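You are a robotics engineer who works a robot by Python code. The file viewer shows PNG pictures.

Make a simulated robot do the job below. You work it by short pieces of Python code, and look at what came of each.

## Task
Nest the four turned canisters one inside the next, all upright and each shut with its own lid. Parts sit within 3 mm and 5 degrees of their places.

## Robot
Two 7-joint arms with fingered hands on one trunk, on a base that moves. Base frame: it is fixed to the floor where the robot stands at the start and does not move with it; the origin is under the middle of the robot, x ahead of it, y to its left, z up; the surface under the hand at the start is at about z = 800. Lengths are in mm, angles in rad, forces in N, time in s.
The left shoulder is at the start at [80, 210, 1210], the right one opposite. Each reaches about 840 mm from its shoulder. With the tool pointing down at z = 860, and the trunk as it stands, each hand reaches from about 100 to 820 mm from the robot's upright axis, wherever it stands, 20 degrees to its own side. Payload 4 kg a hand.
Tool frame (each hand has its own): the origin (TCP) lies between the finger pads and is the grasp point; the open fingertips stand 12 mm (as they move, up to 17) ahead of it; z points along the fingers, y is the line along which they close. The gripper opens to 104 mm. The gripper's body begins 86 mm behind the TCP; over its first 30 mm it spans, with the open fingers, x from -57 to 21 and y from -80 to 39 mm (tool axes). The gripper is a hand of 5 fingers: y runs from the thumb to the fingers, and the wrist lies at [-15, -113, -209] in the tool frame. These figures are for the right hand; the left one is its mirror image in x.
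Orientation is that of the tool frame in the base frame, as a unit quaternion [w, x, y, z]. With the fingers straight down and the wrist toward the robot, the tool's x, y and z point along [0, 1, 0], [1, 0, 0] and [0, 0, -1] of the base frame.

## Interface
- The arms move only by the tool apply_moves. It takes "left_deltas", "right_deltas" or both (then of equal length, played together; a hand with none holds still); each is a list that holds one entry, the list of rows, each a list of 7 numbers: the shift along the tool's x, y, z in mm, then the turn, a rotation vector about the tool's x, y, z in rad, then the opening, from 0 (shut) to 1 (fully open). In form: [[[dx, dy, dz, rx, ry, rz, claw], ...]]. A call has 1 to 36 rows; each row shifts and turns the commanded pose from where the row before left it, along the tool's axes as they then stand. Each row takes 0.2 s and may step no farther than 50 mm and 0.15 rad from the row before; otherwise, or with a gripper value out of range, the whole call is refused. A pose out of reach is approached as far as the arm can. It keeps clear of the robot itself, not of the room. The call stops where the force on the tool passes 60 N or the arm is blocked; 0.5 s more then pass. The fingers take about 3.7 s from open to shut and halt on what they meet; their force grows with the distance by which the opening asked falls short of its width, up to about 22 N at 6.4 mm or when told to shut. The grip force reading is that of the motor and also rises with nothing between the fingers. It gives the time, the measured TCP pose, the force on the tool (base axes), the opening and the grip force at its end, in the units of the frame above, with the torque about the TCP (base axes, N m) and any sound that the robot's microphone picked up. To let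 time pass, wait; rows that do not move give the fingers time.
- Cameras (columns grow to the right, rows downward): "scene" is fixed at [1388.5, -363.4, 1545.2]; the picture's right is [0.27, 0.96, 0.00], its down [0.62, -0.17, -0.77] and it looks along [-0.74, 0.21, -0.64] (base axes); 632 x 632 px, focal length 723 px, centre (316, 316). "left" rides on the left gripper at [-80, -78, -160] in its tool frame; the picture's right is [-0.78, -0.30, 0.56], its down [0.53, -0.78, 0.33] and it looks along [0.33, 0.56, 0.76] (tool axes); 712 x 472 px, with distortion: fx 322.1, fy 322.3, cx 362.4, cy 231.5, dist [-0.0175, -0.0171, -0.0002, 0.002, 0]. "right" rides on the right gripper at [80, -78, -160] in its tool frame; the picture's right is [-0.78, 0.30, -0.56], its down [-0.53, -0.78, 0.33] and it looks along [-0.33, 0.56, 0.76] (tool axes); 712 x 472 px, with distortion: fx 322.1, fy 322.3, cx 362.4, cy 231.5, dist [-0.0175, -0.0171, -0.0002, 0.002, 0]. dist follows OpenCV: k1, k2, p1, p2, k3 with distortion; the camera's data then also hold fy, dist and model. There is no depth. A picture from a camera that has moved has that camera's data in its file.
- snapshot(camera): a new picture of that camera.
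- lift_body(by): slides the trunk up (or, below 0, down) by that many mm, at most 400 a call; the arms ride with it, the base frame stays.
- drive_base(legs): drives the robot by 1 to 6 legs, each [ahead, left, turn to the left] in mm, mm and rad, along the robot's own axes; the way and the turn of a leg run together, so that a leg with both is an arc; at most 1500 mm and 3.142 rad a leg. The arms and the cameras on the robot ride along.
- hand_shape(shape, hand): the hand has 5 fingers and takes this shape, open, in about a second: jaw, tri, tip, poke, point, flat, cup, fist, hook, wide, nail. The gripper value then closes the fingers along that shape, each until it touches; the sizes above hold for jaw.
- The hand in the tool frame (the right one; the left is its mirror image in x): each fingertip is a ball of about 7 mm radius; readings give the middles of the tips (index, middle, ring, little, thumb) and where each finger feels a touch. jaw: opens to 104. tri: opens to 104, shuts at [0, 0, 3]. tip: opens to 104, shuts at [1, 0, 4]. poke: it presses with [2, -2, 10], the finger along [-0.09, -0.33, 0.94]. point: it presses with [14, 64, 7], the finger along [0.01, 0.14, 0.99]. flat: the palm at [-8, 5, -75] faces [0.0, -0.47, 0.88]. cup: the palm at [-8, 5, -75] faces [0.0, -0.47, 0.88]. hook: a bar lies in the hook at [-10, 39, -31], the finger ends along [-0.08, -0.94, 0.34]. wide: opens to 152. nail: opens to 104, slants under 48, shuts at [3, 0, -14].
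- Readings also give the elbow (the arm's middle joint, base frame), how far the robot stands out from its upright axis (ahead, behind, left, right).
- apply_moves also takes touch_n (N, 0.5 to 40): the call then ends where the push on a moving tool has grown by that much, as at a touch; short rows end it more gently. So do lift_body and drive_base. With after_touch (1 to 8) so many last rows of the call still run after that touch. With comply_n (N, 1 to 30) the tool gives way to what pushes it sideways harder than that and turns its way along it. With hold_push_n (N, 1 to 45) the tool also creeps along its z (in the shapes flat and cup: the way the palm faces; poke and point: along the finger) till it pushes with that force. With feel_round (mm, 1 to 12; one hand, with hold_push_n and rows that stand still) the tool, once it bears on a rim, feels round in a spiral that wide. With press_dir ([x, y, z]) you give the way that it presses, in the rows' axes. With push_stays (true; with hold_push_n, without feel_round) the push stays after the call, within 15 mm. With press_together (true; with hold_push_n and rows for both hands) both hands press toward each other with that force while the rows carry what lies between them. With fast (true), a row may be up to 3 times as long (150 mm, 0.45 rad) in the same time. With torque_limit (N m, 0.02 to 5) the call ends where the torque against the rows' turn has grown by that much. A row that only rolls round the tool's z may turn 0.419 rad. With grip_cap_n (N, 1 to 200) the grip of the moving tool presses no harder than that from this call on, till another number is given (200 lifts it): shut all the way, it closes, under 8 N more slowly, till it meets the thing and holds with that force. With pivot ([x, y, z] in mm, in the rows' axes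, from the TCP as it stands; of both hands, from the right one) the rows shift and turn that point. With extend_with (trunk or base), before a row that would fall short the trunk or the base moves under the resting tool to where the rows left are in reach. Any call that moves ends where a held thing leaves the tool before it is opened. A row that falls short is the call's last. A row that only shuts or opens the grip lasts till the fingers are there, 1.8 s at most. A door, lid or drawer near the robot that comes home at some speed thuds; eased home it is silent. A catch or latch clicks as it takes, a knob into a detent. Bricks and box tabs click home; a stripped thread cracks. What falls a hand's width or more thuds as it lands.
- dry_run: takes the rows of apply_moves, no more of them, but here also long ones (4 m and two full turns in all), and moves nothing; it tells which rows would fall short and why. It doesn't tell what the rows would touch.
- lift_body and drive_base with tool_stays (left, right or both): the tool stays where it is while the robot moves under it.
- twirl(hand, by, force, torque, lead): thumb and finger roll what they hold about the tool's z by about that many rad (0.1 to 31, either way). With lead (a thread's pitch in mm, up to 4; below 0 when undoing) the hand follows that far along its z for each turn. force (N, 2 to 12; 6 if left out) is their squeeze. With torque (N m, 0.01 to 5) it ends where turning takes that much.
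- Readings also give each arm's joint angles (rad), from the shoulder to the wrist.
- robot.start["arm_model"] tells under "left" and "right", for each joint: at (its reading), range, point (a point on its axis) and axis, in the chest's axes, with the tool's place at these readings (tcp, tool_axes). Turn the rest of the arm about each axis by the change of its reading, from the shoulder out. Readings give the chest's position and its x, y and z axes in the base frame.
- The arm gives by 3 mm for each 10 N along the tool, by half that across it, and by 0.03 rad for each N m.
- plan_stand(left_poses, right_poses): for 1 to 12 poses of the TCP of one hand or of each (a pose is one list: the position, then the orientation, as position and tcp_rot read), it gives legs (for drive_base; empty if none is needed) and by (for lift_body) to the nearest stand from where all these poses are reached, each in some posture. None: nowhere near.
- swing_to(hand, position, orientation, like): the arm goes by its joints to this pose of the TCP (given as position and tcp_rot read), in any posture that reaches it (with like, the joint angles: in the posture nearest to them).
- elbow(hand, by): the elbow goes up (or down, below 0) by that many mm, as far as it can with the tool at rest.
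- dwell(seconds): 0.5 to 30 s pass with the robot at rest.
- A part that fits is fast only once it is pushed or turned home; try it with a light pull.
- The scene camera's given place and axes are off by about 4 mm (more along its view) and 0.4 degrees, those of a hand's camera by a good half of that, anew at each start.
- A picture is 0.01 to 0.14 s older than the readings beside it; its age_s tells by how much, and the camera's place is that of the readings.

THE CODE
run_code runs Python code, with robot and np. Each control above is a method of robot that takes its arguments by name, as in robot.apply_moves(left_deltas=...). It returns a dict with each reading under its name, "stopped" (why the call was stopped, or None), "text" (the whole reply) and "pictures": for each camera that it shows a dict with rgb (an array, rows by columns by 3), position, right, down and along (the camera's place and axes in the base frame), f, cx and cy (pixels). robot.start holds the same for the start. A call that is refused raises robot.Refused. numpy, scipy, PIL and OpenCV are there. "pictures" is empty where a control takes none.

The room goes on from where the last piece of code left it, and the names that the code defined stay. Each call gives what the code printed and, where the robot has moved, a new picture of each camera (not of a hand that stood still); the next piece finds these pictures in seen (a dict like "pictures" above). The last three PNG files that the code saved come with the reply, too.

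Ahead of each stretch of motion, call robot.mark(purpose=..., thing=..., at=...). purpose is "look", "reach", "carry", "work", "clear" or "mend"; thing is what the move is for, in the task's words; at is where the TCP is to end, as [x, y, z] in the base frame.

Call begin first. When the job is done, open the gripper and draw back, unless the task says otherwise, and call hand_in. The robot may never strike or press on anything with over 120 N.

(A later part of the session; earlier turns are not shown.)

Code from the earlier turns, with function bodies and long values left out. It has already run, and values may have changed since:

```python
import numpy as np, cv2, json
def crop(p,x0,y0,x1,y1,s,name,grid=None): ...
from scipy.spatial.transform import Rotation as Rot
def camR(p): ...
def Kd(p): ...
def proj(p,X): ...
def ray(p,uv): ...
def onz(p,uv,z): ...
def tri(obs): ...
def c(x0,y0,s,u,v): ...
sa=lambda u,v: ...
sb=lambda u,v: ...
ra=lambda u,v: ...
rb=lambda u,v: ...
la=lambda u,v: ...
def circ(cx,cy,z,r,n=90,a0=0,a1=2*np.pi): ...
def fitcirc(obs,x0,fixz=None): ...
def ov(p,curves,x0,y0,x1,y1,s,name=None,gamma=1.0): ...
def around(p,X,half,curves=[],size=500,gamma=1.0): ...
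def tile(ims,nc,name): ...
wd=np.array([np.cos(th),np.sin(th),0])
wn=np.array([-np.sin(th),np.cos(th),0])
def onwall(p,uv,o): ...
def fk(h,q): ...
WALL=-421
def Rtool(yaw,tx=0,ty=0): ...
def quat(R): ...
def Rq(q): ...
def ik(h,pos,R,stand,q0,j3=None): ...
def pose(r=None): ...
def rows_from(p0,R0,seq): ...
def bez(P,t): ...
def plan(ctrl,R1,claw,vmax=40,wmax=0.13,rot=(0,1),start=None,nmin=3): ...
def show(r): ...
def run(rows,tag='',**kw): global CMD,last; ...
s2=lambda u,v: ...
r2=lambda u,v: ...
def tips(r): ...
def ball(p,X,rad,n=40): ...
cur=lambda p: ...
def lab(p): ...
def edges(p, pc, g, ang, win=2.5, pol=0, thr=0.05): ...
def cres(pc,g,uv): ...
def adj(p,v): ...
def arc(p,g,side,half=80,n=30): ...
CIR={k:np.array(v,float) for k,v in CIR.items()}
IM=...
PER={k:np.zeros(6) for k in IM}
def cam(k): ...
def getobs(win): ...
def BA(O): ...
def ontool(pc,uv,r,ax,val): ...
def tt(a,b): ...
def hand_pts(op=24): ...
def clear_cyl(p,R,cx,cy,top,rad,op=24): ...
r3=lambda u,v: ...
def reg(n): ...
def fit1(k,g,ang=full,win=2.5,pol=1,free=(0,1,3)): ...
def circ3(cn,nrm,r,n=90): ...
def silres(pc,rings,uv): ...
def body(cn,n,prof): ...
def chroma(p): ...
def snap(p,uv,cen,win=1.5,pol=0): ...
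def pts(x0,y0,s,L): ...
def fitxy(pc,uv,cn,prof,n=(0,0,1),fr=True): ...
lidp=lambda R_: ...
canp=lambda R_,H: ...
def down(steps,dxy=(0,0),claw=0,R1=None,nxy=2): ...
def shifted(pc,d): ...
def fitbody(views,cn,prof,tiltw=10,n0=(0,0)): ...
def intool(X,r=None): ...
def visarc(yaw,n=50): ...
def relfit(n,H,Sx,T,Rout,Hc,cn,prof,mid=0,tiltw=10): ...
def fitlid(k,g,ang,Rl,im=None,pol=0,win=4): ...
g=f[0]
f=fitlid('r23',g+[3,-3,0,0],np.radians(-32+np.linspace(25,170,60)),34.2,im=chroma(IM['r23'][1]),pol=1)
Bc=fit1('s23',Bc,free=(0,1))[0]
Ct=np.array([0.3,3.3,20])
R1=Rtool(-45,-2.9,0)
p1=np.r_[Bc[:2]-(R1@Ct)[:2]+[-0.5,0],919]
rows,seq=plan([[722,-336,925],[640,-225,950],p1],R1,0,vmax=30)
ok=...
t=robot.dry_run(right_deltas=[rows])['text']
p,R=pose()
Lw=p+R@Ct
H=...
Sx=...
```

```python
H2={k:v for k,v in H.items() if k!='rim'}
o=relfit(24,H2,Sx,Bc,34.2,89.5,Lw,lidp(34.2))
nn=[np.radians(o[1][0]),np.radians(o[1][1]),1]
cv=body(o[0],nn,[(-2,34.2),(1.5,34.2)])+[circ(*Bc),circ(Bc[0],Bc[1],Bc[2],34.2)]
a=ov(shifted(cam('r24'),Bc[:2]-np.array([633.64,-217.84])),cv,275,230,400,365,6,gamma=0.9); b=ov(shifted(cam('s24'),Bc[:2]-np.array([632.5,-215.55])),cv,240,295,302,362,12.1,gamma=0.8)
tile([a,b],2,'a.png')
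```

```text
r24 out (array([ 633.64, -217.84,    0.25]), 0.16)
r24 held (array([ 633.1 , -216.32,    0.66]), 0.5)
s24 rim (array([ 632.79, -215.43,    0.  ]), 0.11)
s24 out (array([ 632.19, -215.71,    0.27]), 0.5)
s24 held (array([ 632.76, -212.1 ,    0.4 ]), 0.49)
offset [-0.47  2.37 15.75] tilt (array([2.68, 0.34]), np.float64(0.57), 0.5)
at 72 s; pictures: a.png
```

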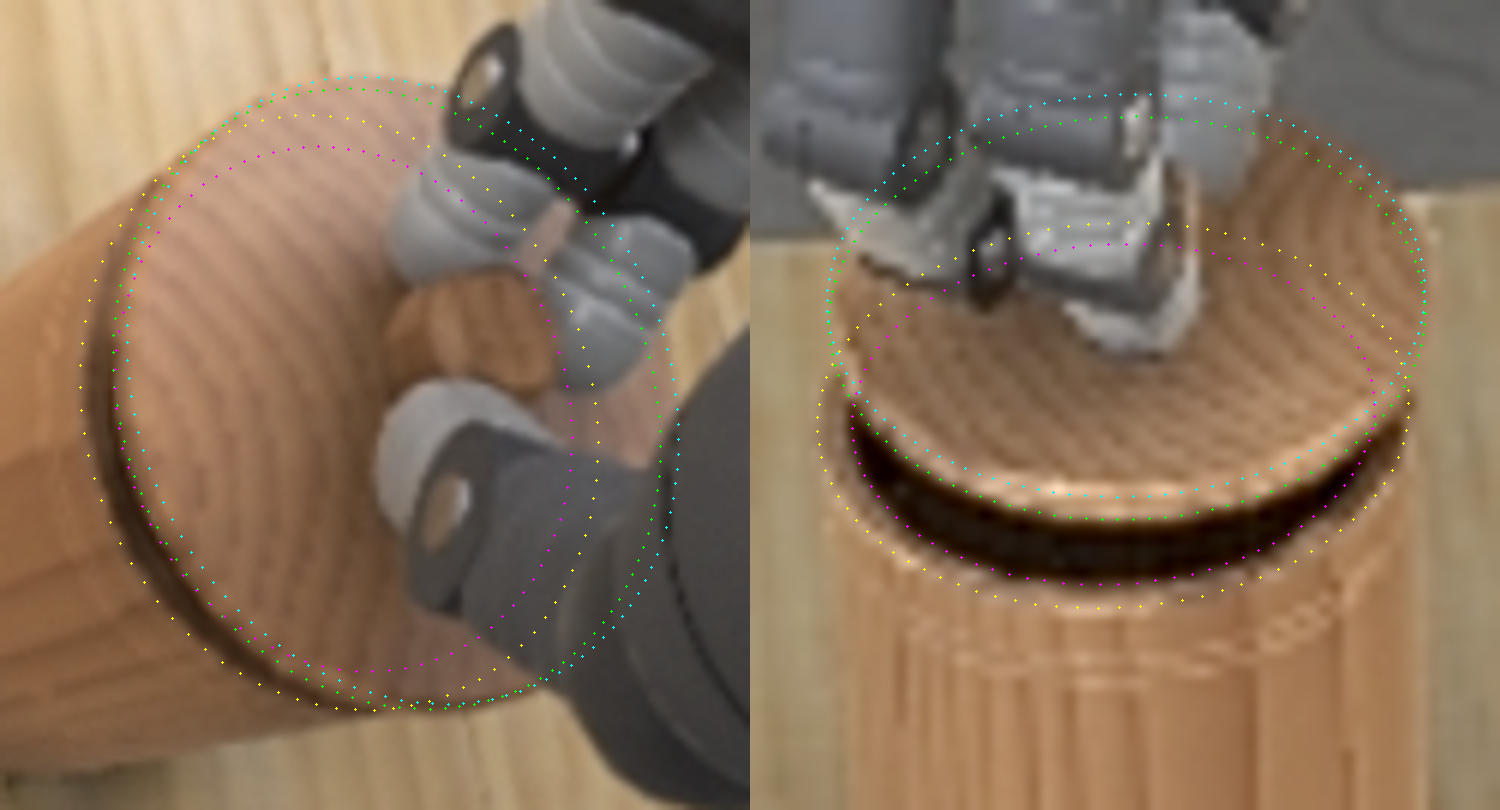

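```python
CMD=(pose()[0],R1)
R1=Rot.from_euler('y',-1.2,degrees=True).as_matrix()@R1
robot.mark(purpose='carry',thing='lid of the second largest canister',at=[628.8,-214.5,906])
r=run(down([1.5,2.5,2.5,2,1.5]+[1]*7,(-0.1,-2.6),R1=R1),'lB on B',touch_n=2.5)
```

```text
time: 74.5
right_position: [628.5, -215.4, 908.6]
right_tcp_rot: [0.026, 0.924, 0.381, 0.019]
right_wrist_force: [0.4, 0.7, 0.1]
right_torque: [0.0, 0.02, 0.0]
right_gripper_width: 14.4
right_finger_force: 13.6
right_shape: tri
right_fingertips: [[7.6, 14.0, 3.1], [-9.3, 11.6, 1.3], [-25.9, -4.2, -66.1], [-37.1, -5.5, -69.5], [0.6, -8.8, 1.7]]
right_touch: [[5.5, 9.6, 2.8], [-6.0, 8.2, 1.8], -, -, [0.4, -4.1, 2.0]]
right_joint angles: [0.593, -0.075, -0.223, 2.29, -0.321, -1.562, 0.396]
right_elbow: [306.1, -70.5, 914.1]
right joints allow a turn about the tool's z of: [0.698, -4.538]
chest position: [250.9, 115.3, 1210.9]
stopped in row 10 (right hand): the force on the tool changed by as much as was asked; the commanded pose now lies on the row's line, as far along as the tool got
meas-cmd [-0.2 -0.9  5.7] [ 0.14  0.1  -0.16] stopped stopped in row 10 (right hand): the force on the tool changed by as much as was asked; the commanded pose now lies on the row's line, as far along as the tool got
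at 74 s; pictures: scene, right
```

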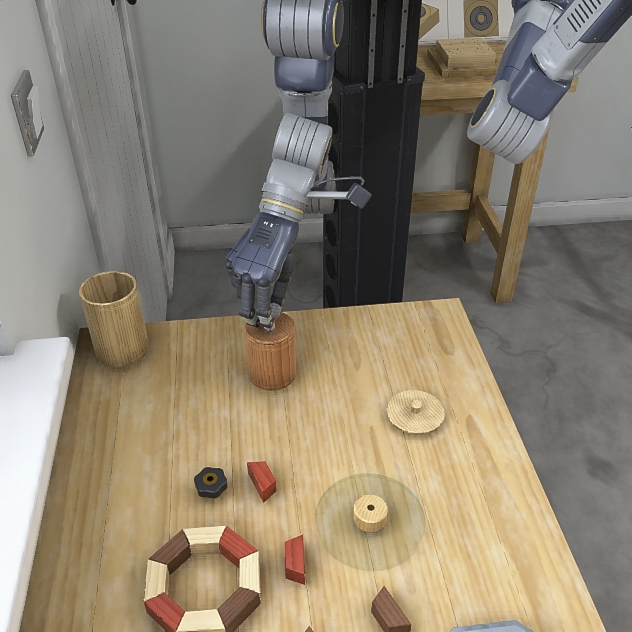

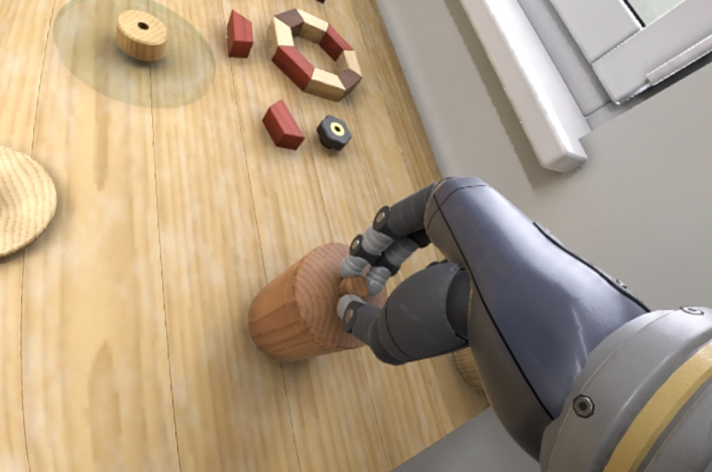

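```python
reg(25)
a=ov(cam('r25'),[],240,228,395,383,4.75,gamma=0.85); b=ov(cam('s25'),[],228,302,318,392,8.18,gamma=0.8)
tile([a,b],2,'a.png')
CMD=(pose()[0],R1)
robot.mark(purpose='work',thing='lid of the second largest canister',at=[628.5,-215.4,906])
pd=[float(x) for x in CMD[1].T@np.array([0,0,-1.])]
r=run([[0,0,0,0,0,0,0]]*6,'press lB',hold_push_n=12,press_dir=pd)
```

```text
time: 75.8
right_position: [629.3, -214.7, 905.1]
right_tcp_rot: [0.03, 0.924, 0.381, 0.022]
right_wrist_force: [-0.7, 0.4, 11.1]
right_mean force: [-0.76, -0.08, 9.61]
right_torque: [0.0, -0.01, -0.02]
right_gripper_width: 14.4
right_finger_force: 13.5
right_shape: tri
right_fingertips: [[7.6, 14.0, 3.1], [-9.3, 11.6, 1.3], [-25.9, -4.2, -66.1], [-37.1, -5.5, -69.5], [0.6, -8.8, 1.7]]
right_touch: [[4.8, 10.2, 2.9], [-4.4, 8.7, 1.2], -, -, [0.7, -4.9, 2.5]]
right_joint angles: [0.593, -0.087, -0.222, 2.285, -0.323, -1.538, 0.401]
right_elbow: [305.4, -66.9, 915.0]
right joints allow a turn about the tool's z of: [0.698, -1.571]
chest position: [248.9, 115.0, 1211.1]
meas-cmd [ 0.8  0.7 -3.5] [-0.16 -0.4  -0.16] stopped None
at 76 s; pictures: scene, a.png
```

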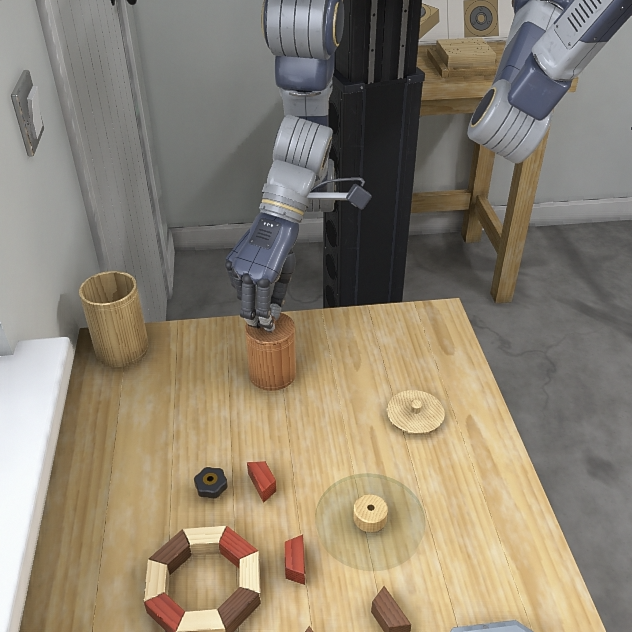

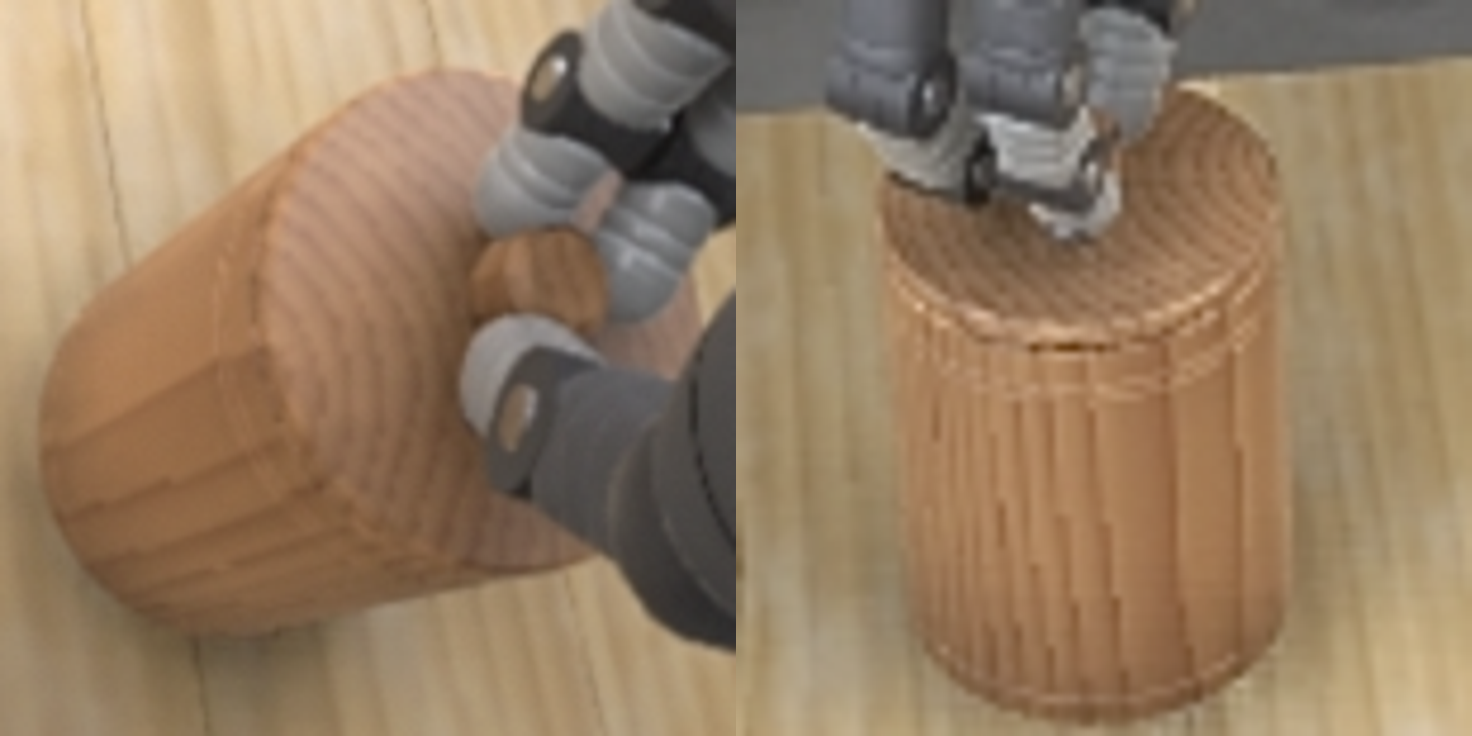

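```python
CMD=(pose()[0],R1)
r=run([[0,0,0,0,0,0,0]]*6,'press lB 2',hold_push_n=19,press_dir=pd)
```

```text
time: 77.2
right_position: [627.7, -215.3, 905.1]
right_tcp_rot: [0.031, 0.923, 0.383, 0.024]
right_wrist_force: [-2.6, 1.0, 18.8]
right_mean force: [-2.27, 0.69, 16.72]
right_torque: [0.11, 0.07, 0.05]
right_gripper_width: 14.5
right_finger_force: 14.6
right_shape: tri
right_fingertips: [[8.8, 13.7, 4.1], [-9.3, 10.8, 1.9], [-25.9, -4.2, -66.1], [-37.1, -5.5, -69.5], [-0.7, -8.0, 2.2]]
right_touch: [[6.0, 10.7, 4.0], [-5.5, 7.1, 1.8], -, -, [1.9, -7.3, 6.0]]
right_joint angles: [0.593, -0.093, -0.22, 2.281, -0.321, -1.525, 0.401]
right_elbow: [303.2, -67.6, 915.1]
right joints allow a turn about the tool's z of: [0.698, -1.571]
chest position: [247.5, 116.0, 1210.3]
heard: snap
meas-cmd [-1.6 -0.6  0. ] [-0.18 -0.65  0.1 ] stopped None
at 77 s; pictures: scene
```

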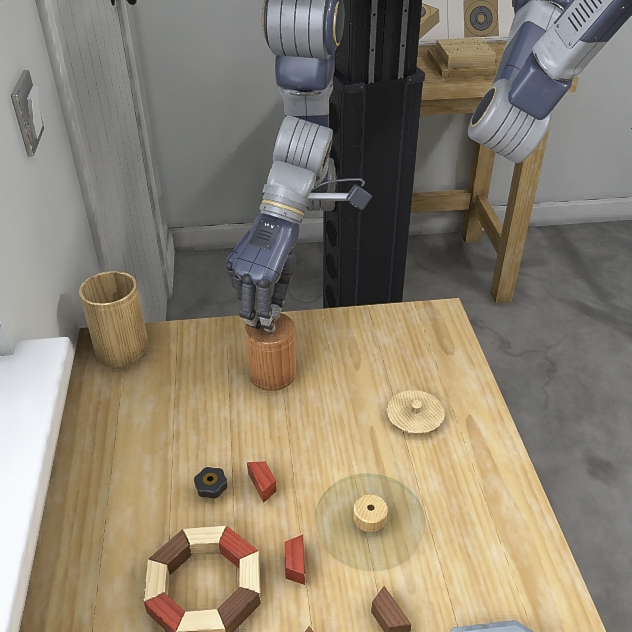

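```python
CMD=(pose()[0],R1)
robot.mark(purpose='carry',thing='second largest canister, shut',at=[516,-422,913])
r=run(down([-3,-4,-5,-7,-7]),'lift B')
```

```text
time: 78.7
right_position: [629.3, -215.5, 920.8]
right_tcp_rot: [0.028, 0.924, 0.382, 0.02]
right_wrist_force: [-0.4, 1.2, -0.9]
right_torque: [-0.02, 0.0, 0.0]
right_gripper_width: 13.4
right_finger_force: 14.3
right_shape: tri
right_fingertips: [[9.1, 15.4, 3.7], [-10.6, 12.6, 2.4], [-25.9, -4.2, -66.1], [-37.1, -5.5, -69.5], [1.8, -8.6, 1.3]]
right_touch: [[5.8, 10.4, 3.7], [-5.9, 7.8, 2.2], -, -, [1.0, -2.9, 1.4]]
right_joint angles: [0.585, -0.028, -0.223, 2.311, -0.319, -1.627, 0.387]
right_elbow: [319.3, -79.4, 910.9]
right joints allow a turn about the tool's z of: [0.698, -1.396]
chest position: [250.8, 115.0, 1211.6]
meas-cmd [  1.6  -0.2 -10.3] [-0.03 -0.09 -0.06] stopped None
at 79 s; pictures: scene, right
```

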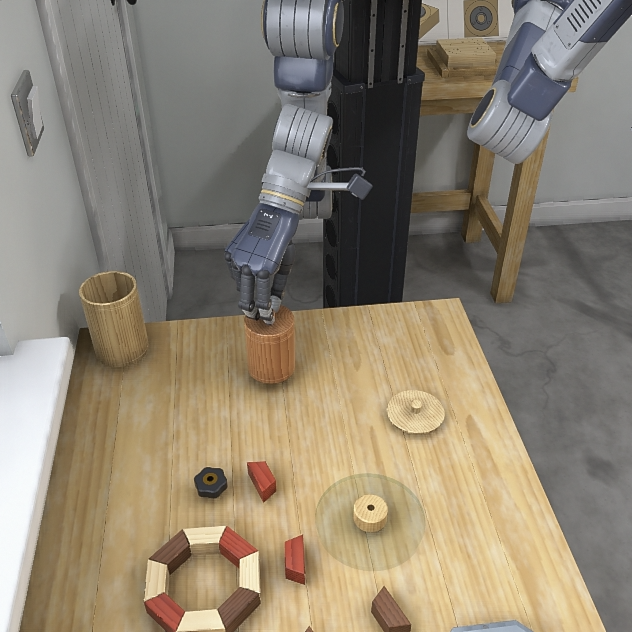

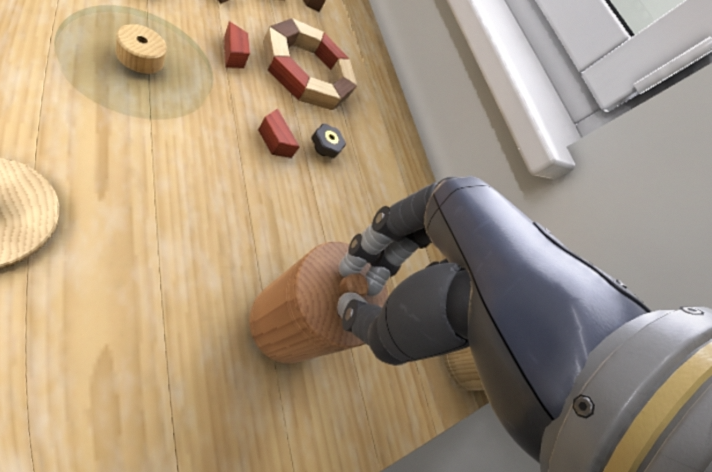

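```python
reg(26)
Ac=fit1('s26',CIR['Ai'],free=(0,1))[0]; print(Ac,fit1('s0',CIR['Ai'],free=(0,1))[0])
robot.mark(purpose='carry',thing='second largest canister, shut',at=[516,-422,913])
r=robot.lift_body(by=120); last=r; show(r)
assert not r['stopped']
Rb=R1; CMD=(pose()[0],R1)
R1=Rot.from_euler('z',-40,degrees=True).as_matrix()@Rb; p1=np.r_[Ac[:2]-(R1@Ct)[:2],1036]
rows,seq=plan([[590,-330,1050],[p1[0]+5,p1[1]+12,1052],p1],R1,0,vmax=26,wmax=0.08)
ok=True
for p,R,_ in seq:
    Hh=hand_pts(14); X=p+Hh[:,:3]@R.T; w=(X@wn-WALL-Hh[:,3]).min(); s=(X@wd-Hh[:,3]).min()
    print(p.round(),round(w),round(s),end=' | ')
t=robot.dry_run(right_deltas=[rows])['text'];print(t)
if t.startswith('every row') and w>20:
    r=run(rows,'B over A')
```

```text
[ 515.33 -425.26  916.58   35.7 ] [ 516.54 -424.84  916.58   35.7 ]
time: 80.8
right_position: [629.8, -214.4, 1040.7]
right_tcp_rot: [0.027, 0.924, 0.382, 0.019]
right_wrist_force: [0.4, 0.5, -1.2]
right_torque: [-0.02, -0.01, -0.01]
right_gripper_width: 13.3
right_finger_force: 13.8
right_shape: tri
right_fingertips: [[9.1, 15.4, 3.7], [-10.6, 12.6, 2.4], [-25.9, -4.2, -66.1], [-37.1, -5.5, -69.5], [-0.5, -8.2, 0.1]]
right_touch: [[5.8, 11.4, 4.4], [-5.2, 9.0, 1.9], -, -, [1.0, -3.6, 1.1]]
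right_joint angles: [0.607, -0.03, -0.244, 2.311, -0.318, -1.627, 0.386]
right_elbow: [318.5, -78.8, 1033.1]
chest position: [251.8, 112.7, 1330.7]
[ 629. -218. 1041.] 245 568 | [ 625. -229. 1042.] 235 567 | [ 618. -246. 1043.] 218 565 | [ 608. -269. 1045.] 196 562 | [ 597. -291. 1046.] 175 558 | [ 586. -312. 1047.] 153 551 | [ 573. -333. 1048.] 131 543 | [ 560. -354. 1048.] 110 535 | [ 547. -375. 1047.] 89 526 | [ 533. -395. 1046.] 69 516 | [ 522. -410. 1042.] 53 509 | [ 516. -418. 1038.] 44 506 | [ 514. -421. 1036.] 41 505 | every row is in reach
right fingertips at the last pose, as now bent (base frame): [[525.0, -436.0, 1034.0], [505.0, -434.0, 1035.0], [487.0, -415.0, 1102.0], [476.0, -414.0, 1105.0], [514.0, -413.0, 1035.0]]
time: 83.9
right_position: [514.7, -422.1, 1036.9]
right_tcp_rot: [0.031, 0.998, 0.046, 0.006]
right_wrist_force: [0.4, -0.3, -0.7]
right_torque: [-0.01, 0.01, -0.01]
right_gripper_width: 13.3
right_finger_force: 14.0
right_shape: tri
right_fingertips: [[9.1, 15.4, 3.7], [-10.6, 12.6, 2.4], [-25.9, -4.2, -66.1], [-37.1, -5.5, -69.5], [-0.5, -8.2, 0.1]]
right_touch: [[6.0, 11.2, 4.3], [-5.8, 8.9, 2.2], -, -, [1.1, -2.5, 1.9]]
right_joint angles: [0.949, 0.173, 0.136, 2.093, -0.316, -1.604, 0.356]
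right_elbow: [369.0, -107.9, 1030.8]
right joints allow a turn about the tool's z of: [3.316, -2.094]
chest position: [251.6, 112.8, 1330.3]
meas-cmd [ 0.36 -1.37  0.9 ] [0.14 0.34 0.29] stopped None
at 84 s; pictures: scene, right, left
```

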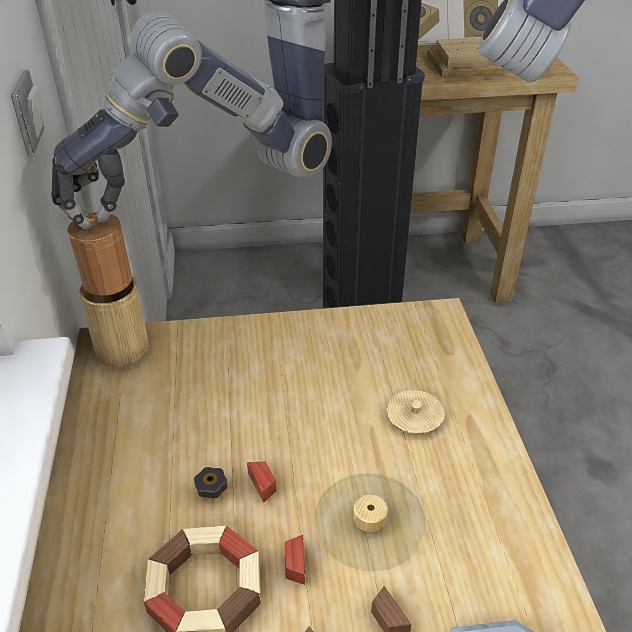

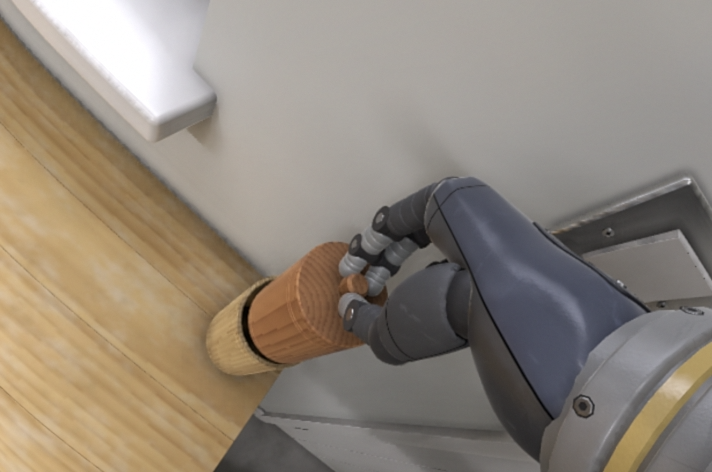

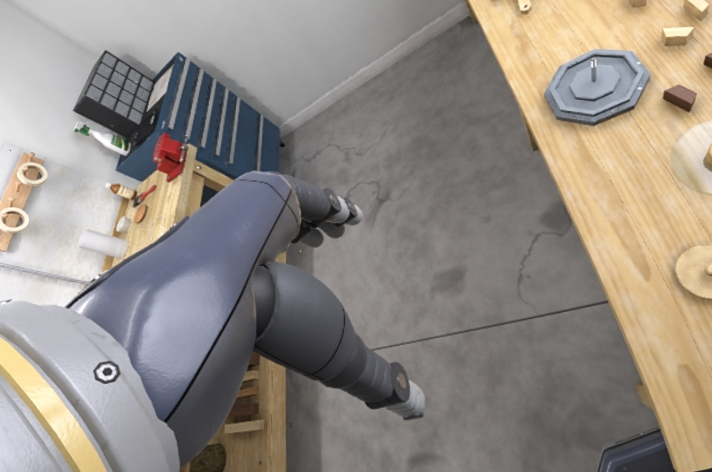

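```python
reg(27)
p,R=pose(); Lw=p+R@Ct; print(Lw)
ov(cam('r27'),[],198,235,398,385,6,'b.png',gamma=0.9); ov(cam('s27'),[],55,205,165,375,7,'c.png',gamma=0.8)
```

```text
[ 515.6  -426.58 1017.15]
at 84 s; pictures: b.png, c.png
```

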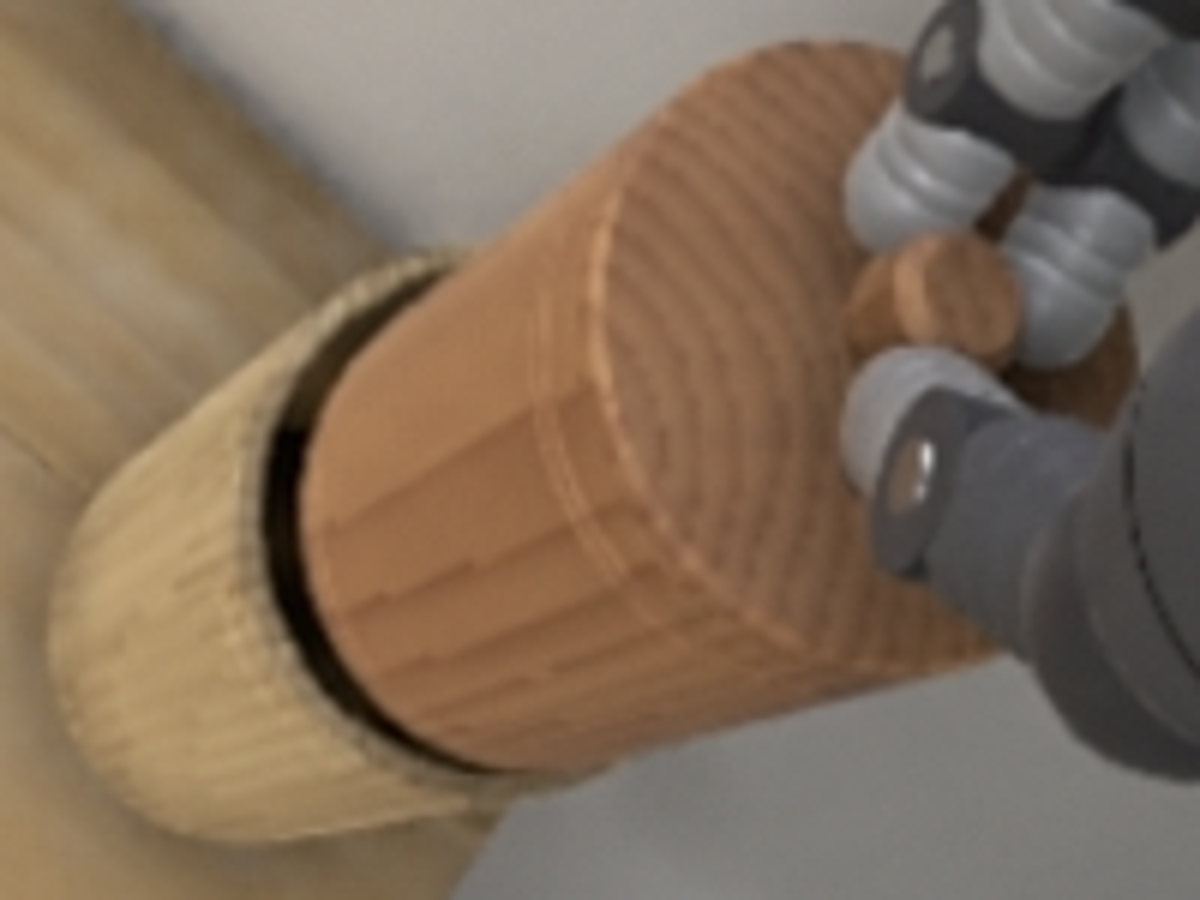

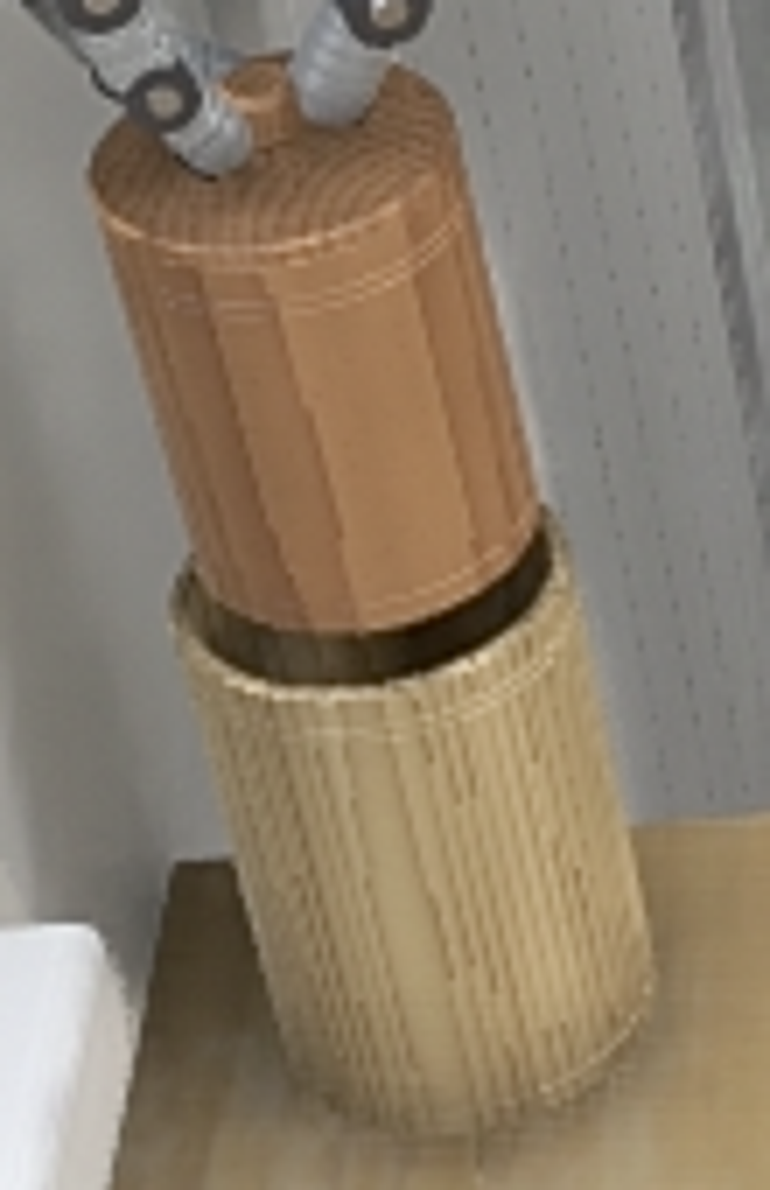

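```python
H={'held':pts(198,235,6,[(299,510),(315,605),(355,685),(420,742),(490,768),(560,775),(315,420),(365,342),(440,277),(560,188),(680,92),(750,52),(820,41),(880,48),(700,737),(850,694),(970,666),(1136,355)]),
   'rim':pts(198,235,6,[(263,510),(278,605),(315,680),(370,732),(440,766),(274,430),(305,362),(355,312),(420,273)]),
   'out':pts(198,235,6,[(49,630),(70,735),(140,815),(250,845),(380,826),(75,525),(150,440),(250,358),(340,292),(420,254)])}
Sx={'held':pts(55,205,7,[(205,585),(260,622),(345,634),(430,620),(500,578),(535,530),(515,390),(485,260),(455,115),(420,78),(87,185),(105,135),(125,320),(170,480)]),
   'rim':pts(55,205,7,[(182,615),(215,660),(275,684),(350,687),(440,669),(510,628),(550,570)]),
   'out':pts(55,205,7,[(170,615),(205,735),(235,845),(268,970),(572,570),(600,710),(622,810),(655,980)])}
o=relfit(27,H,Sx,Ac,39.7,120.5,Lw-[0,0,91],canp(34.2,92)+[(93,33.2)],mid=45)
H2={k:v for k,v in H.items() if k!='out'};S2={k:v for k,v in Sx.items() if k!='out'}
o=relfit(27,H2,S2,Ac,39.7,120.5,Lw-[0,0,91],canp(34.2,92)+[(93,33.2)],mid=45)
print('A itself',fitbody([(cam('r27'),H['out']),(cam('s27'),Sx['out'])],np.r_[Ac[:2],796],canp(39.7,120.5)))
```

```text
r27 rim (array([ 516.88, -425.83,    0.  ]), 0.36)
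r27 out (array([ 517.3 , -425.44,    0.01]), 0.4)
r27 held (array([ 515.26, -424.8 ,    0.79]), 0.94)
s27 rim (array([ 515.22, -425.66,    0.  ]), 0.68)
s27 out (array([ 513.03, -425.34,   -0.05]), 0.49)
s27 held (array([ 512.77, -424.14,    0.32]), 0.35)
offset [-1.61  2.25  9.97] tilt (array([ 0.07, -1.44]), np.float64(0.26), 0.35)
r27 rim (array([ 516.88, -425.83,    0.  ]), 0.36)
r27 held (array([ 515.26, -424.8 ,    0.79]), 0.94)
s27 rim (array([ 515.22, -425.66,    0.  ]), 0.68)
s27 held (array([ 512.77, -424.14,    0.32]), 0.35)
offset [-1.21  2.69 10.7 ] tilt (array([-0.02, -1.5 ]), np.float64(0.18), 0.27)
A itself (array([ 518.49, -424.56,  801.3 ]), array([-0.51, -0.11]), np.float64(-0.02), 0.35)
at 84 s; pictures: none, as the robot has not moved
```

```python
CMD=(pose()[0],R1)
R1=Rot.from_euler('x',-1.35,degrees=True).as_matrix()@R1
robot.mark(purpose='carry',thing='second largest canister, shut',at=[516,-422,913])
r=run(down([1,2,2,2.5,2.5,3,4]+[8]*11+[5,4,3,2]+[1.2]*10,(1.4,0.2),R1=R1),'B in A',touch_n=3)
```

```text
time: 91.8
right_position: [515.9, -421.6, 911.9]
right_tcp_rot: [0.044, 0.998, 0.043, 0.004]
right_wrist_force: [-0.3, -0.4, 0.6]
right_torque: [-0.04, -0.01, 0.02]
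right_gripper_width: 13.5
right_finger_force: 14.3
right_shape: tri
right_fingertips: [[9.1, 15.4, 3.7], [-10.6, 12.6, 2.4], [-25.9, -4.2, -66.1], [-37.1, -5.5, -69.5], [-0.5, -8.2, 0.1]]
right_touch: [[5.6, 11.7, 3.5], [-5.7, 9.8, 1.3], -, -, [0.2, -2.8, 1.0]]
right_joint angles: [0.913, -0.079, 0.134, 1.841, -0.367, -1.126, 0.579]
right_elbow: [317.7, -52.0, 1034.5]
right joints allow a turn about the tool's z of: [3.142, -4.189]
chest position: [251.4, 113.1, 1330.2]
stopped in row 30 (right hand): the force on the tool changed by as much as was asked; the commanded pose now lies on the row's line, as far along as the tool got
meas-cmd [-0.2  0.3  6. ] [-0.01  0.49 -0.08] stopped stopped in row 30 (right hand): the force on the tool changed by as much as was asked; the commanded pose now lies on the row's line, as far along as the tool got
at 92 s; pictures: scene, right
```

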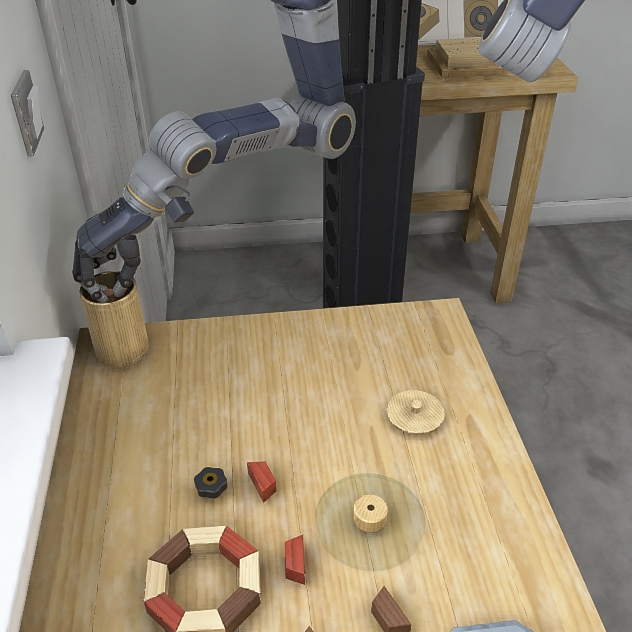

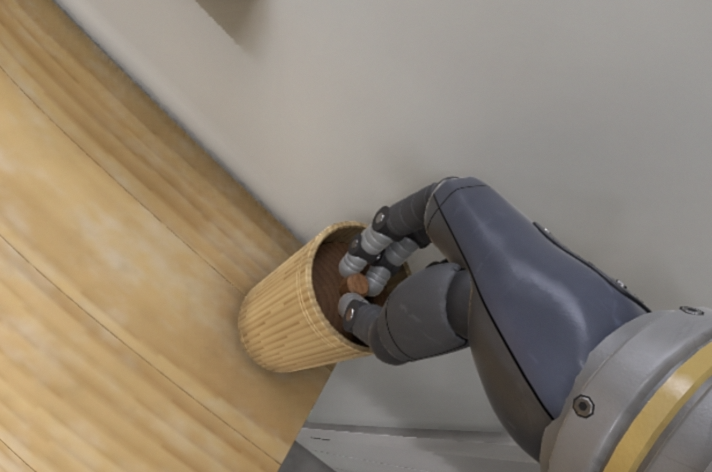

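```python
reg(28)
CMD=(pose()[0],R1)
robot.mark(purpose='clear',thing='second largest canister, shut',at=[516,-424,950])
r=run(down([0,-0.5,-1,-3,-6,-9,-10,-9],(0.2,-2.3),claw=0.17),'release B')
```

```text
time: 93.9
right_position: [515.6, -423.8, 947.9]
right_tcp_rot: [0.044, 0.998, 0.043, 0.004]
right_wrist_force: [-0.1, -0.3, 0.1]
right_torque: [0.0, 0.02, 0.02]
right_gripper_width: 17.0
right_finger_force: 0.1
right_shape: tri
right_fingertips: [[9.4, 15.0, 4.5], [-8.9, 16.0, 4.1], [-24.7, -5.9, -57.5], [-37.0, -7.7, -63.0], [0.5, -16.5, 3.5]]
right_joint angles: [0.913, -0.024, 0.145, 1.93, -0.346, -1.255, 0.513]
right_elbow: [329.1, -63.0, 1033.2]
right joints allow a turn about the tool's z of: [3.316, -4.189]
chest position: [251.5, 113.1, 1330.3]
meas-cmd [-0.5  0.1 -2.5] [-0.01  0.49 -0.08] stopped None
at 94 s; pictures: scene, right
```

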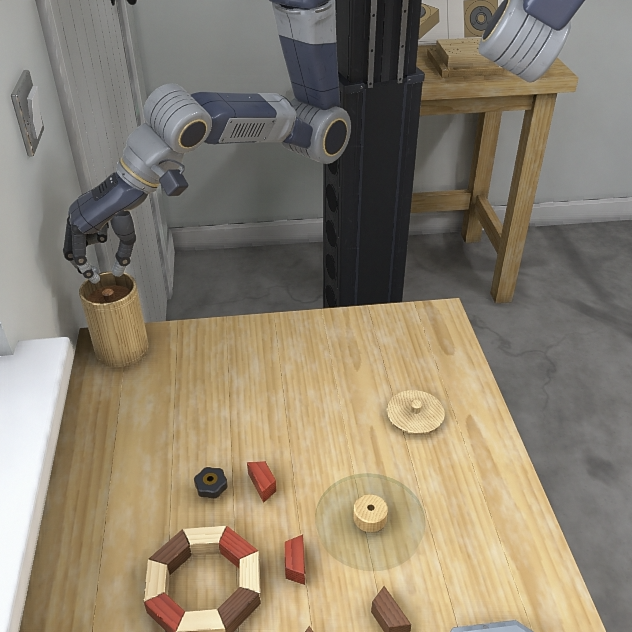

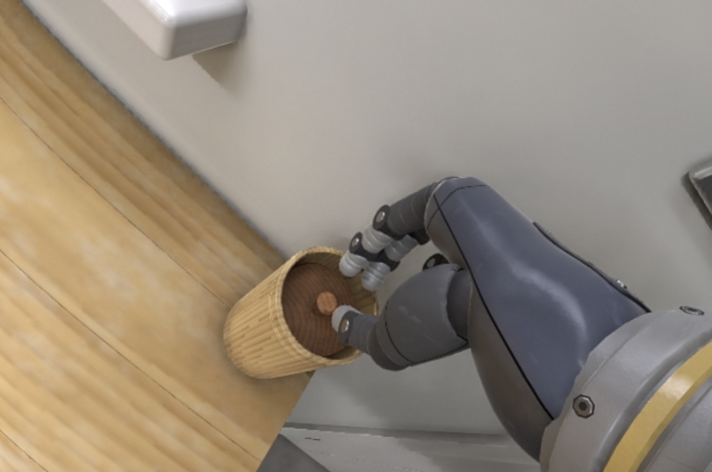

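```python
reg(29)
Ac=fit1('s29',Ac,free=(0,1))[0]; Ah=fit1('r29',Ac,win=4,free=(0,1))[0]; print(Ac,Ah)
a=ov(cam('r29'),[circ(*Ah),circ(Ah[0],Ah[1],909,7,30)],265,235,385,375,6,gamma=0.7); b=ov(cam('s29'),[circ(*Ac),circ(Ac[0],Ac[1],909,7,30)],78,255,138,325,12,gamma=0.7)
tile([a,b],2,'a.png')
lA=fit1('s29',CIR['lA'],pol=-1,free=(0,1))[0]; print(lA)
CMD=(pose()[0],R1)
R1=Rtool(-25,-3,0); kn=np.r_[lA[:2]+[0.5,-1.2],817]; pg=kn-R1@np.array([0,1,4])
rows,seq=plan([[550,-335,965],[760,-55,900],pg+[0,0,19]],R1,0.22,vmax=45)
cl=[round(clear_cyl(p,R,Ac[0],Ac[1],917,40,22)) for p,R,_ in seq]; print(cl)
t=robot.dry_run(right_deltas=[rows])['text'];print(t,len(rows))
if t.startswith('every row') and min(cl)>10:
    robot.mark(purpose='reach',thing='lid of the largest canister',at=[float(x) for x in pg])
    r=run(rows,'hover lA')
```

```text
[ 515.71 -425.48  916.58   35.7 ] [ 516.13 -428.3   916.58   35.7 ]
[765.56 -42.85 804.05  39.81]
[20, 22, 23, 36, 71, 103, 135, 170, 208, 248, 288, 324, 346, 355, 357]
every row is in reach
right fingertips at the last pose, as now bent (base frame): [[782.0, -41.0, 837.0], [775.0, -58.0, 837.0], [745.0, -62.0, 897.0], [738.0, -72.0, 903.0], [750.0, -36.0, 837.0]] 15
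time: 97.4
right_position: [765.0, -41.1, 840.9]
right_tcp_rot: [0.02, 0.843, 0.538, 0.013]
right_wrist_force: [0.0, -0.3, 0.1]
right_torque: [0.02, 0.0, -0.03]
right_gripper_width: 21.8
right_finger_force: 0.0
right_shape: tri
right_fingertips: [[8.4, 17.8, 4.1], [-9.0, 19.5, 4.5], [-26.0, -7.5, -54.6], [-37.0, -7.8, -62.1], [0.7, -19.0, 3.7]]
right_joint angles: [0.286, 0.11, -0.525, 1.459, -0.468, -1.07, 0.895]
right_elbow: [358.7, -99.8, 1031.0]
right joints allow a turn about the tool's z of: [2.269, -3.665]
chest position: [250.9, 114.5, 1330.4]
meas-cmd [0.04 2.44 0.96] [0.13 0.23 0.09] stopped None
at 97 s; pictures: scene, right, a.png
```

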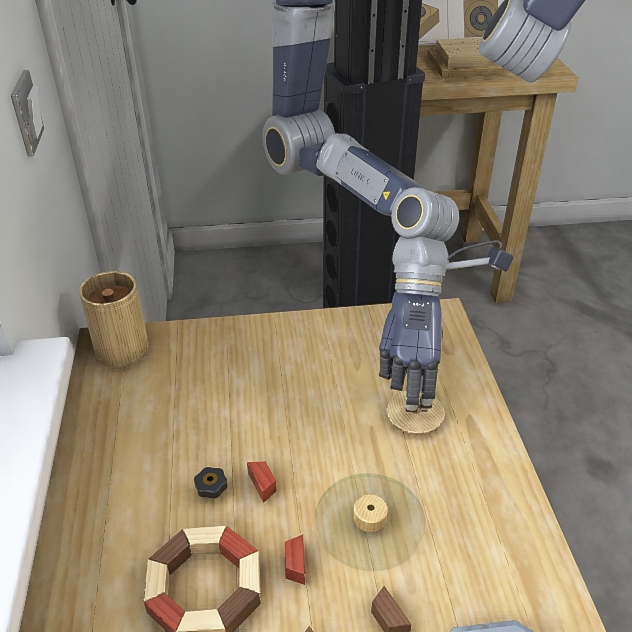

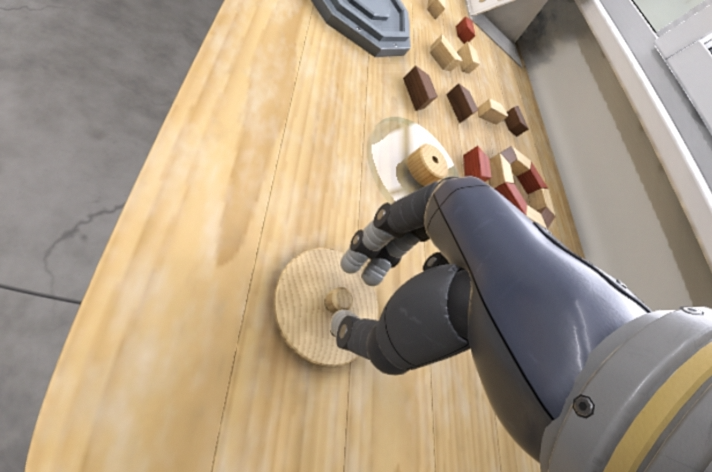

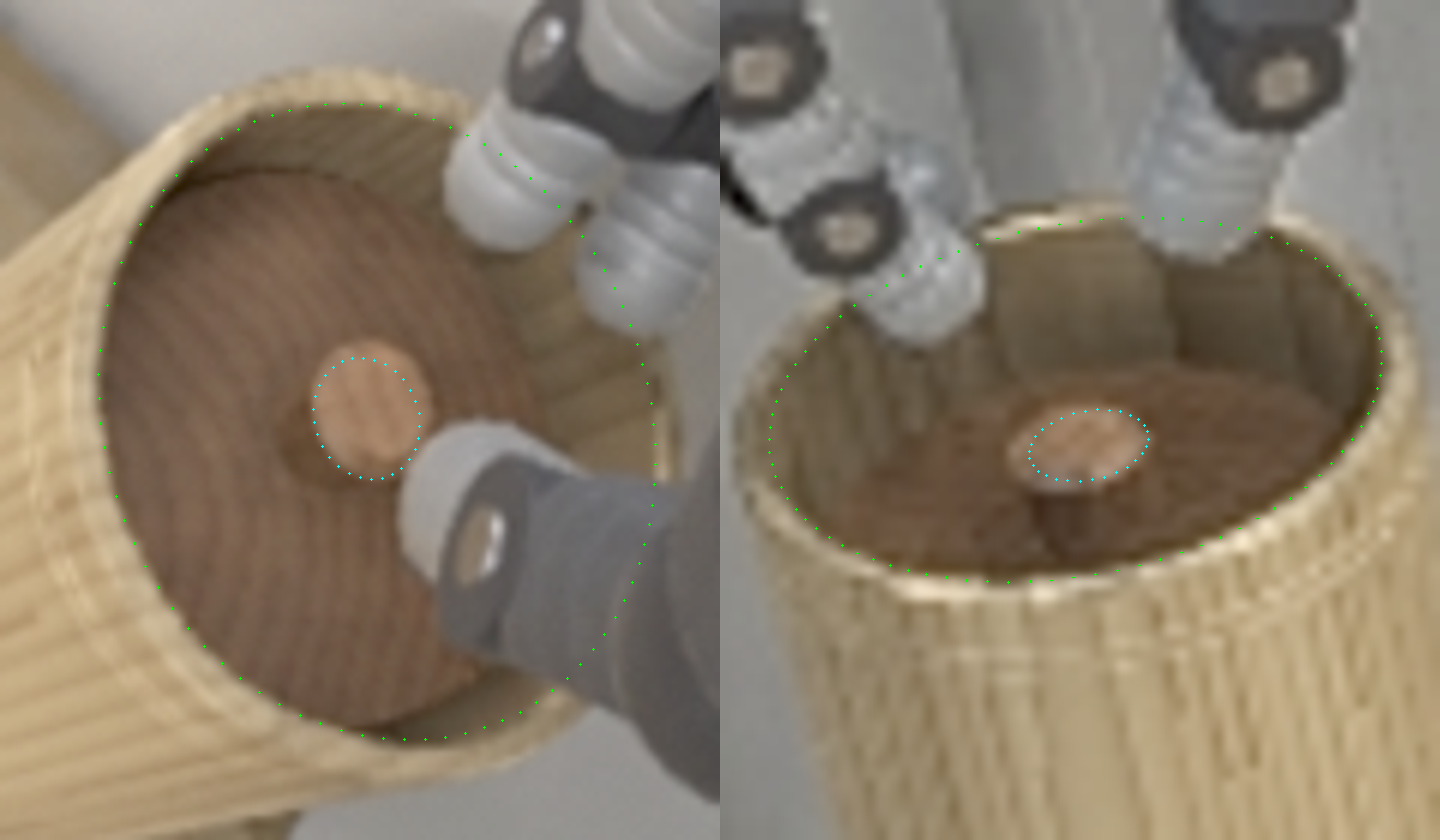

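```python
reg(30)
g0=lA.copy(); g0[2]=803.5
f=fitlid('r30',g0,np.radians(-25+np.linspace(10,205,70)),39.7,pol=-1); print(f,intool(f[0]))
g=f[0]; cr=cam('r30')
ov(cr,[circ(*g),circ(g[0],g[1],818,7,30)],265,235,405,375,7,'a.png',gamma=1.2)
```

```text
(array([766.3 , -44.14, 803.5 ,  39.97]), 66, np.float64(0.269771552938163)) [-2.22  0.67 37.47]
at 97 s; pictures: a.png
```

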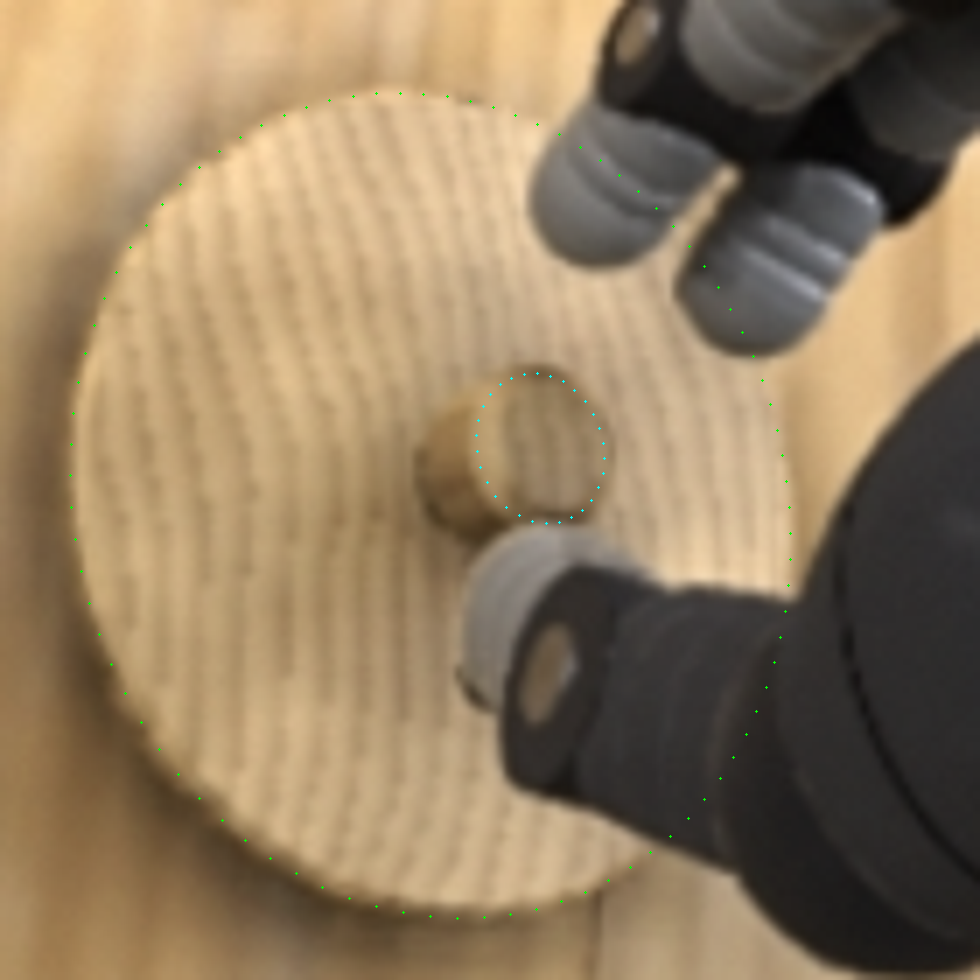

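```python
CMD=(pose()[0],R1)
d=R1@np.array([-2.4,0.5,18.5]); print(d)
robot.mark(purpose='reach',thing='lid of the largest canister',at=[float(x) for x in CMD[0]+d])
st=np.array([2,3.5,5,4,2.5,1.2,0.8]); st*=-d[2]/st.sum()
r=run(down(st,d[:2],claw=0.22),'down lA',touch_n=2)
sn=robot.snapshot(camera='right'); IM['r31']=('right',sn['pictures']['right']); PER['r31']=np.zeros(6)
f=fitlid('r31',g,np.radians(-25+np.linspace(10,190,70)),39.7,pol=-1); e=intool(f[0]); print(f,e)
CMD=(pose()[0],R1)
if pose()[0][2]<824.5 and abs(e[0]-0.5)<3 and abs(e[1])<4 and f[1]>50:
    dx=float(e[0]-0.5); dx=dx if abs(dx)>0.6 else 0.
    r=run([[dx,0,0,0,0,0,0.17],[0,0,0,0,0,0,0],[0,0,0,0,0,0,0]],'grip lA',grip_cap_n=14)
```

```text
[  0.32  -2.8  -18.45]
time: 99.1
right_position: [763.9, -46.5, 822.8]
right_tcp_rot: [0.02, 0.843, 0.537, 0.013]
right_wrist_force: [0.2, 0.1, -0.3]
right_torque: [-0.01, -0.02, -0.01]
right_gripper_width: 21.8
right_finger_force: 0.0
right_shape: tri
right_fingertips: [[8.4, 17.8, 4.1], [-9.0, 19.5, 4.5], [-26.0, -7.5, -54.6], [-37.0, -7.8, -62.1], [0.7, -19.0, 3.7]]
right_joint angles: [0.29, 0.105, -0.52, 1.401, -0.483, -1.012, 0.922]
right_elbow: [359.7, -97.9, 1029.7]
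right joints allow a turn about the tool's z of: [2.269, -3.316]
chest position: [250.9, 114.5, 1330.4]
meas-cmd [-1.42 -2.6   0.35] [ 0.14  0.23 -0.  ] stopped None
(array([766.02, -46.49, 803.5 ,  40.7 ]), 66, np.float64(0.18558483005484155)) [ 0.89  1.   19.37]
time: 101.2
right_position: [764.1, -46.3, 823.0]
right_tcp_rot: [0.02, 0.843, 0.537, 0.013]
right_wrist_force: [-0.6, 0.3, -1.4]
right_mean force: [0.23, 0.04, 0.15]
right_torque: [0.03, -0.01, -0.03]
right_gripper_width: 7.9
right_finger_force: 9.4
right_shape: tri
right_fingertips: [[9.1, 11.8, 4.4], [-9.9, 9.7, 3.4], [-23.9, -7.6, -62.5], [-35.8, -6.2, -68.0], [0.2, -10.7, 3.4]]
right_touch: [[5.8, 8.5, 3.8], [-3.6, 6.4, 2.9], -, -, [0.0, -5.8, 2.6]]
right_joint angles: [0.288, 0.105, -0.52, 1.401, -0.483, -1.012, 0.922]
right_elbow: [359.7, -97.9, 1029.7]
right joints allow a turn about the tool's z of: [2.269, -3.316]
chest position: [250.9, 114.5, 1330.4]
meas-cmd [0.2 0.2 0.2] [ 0.14  0.23 -0.  ] stopped None
at 101 s; pictures: scene, right
```

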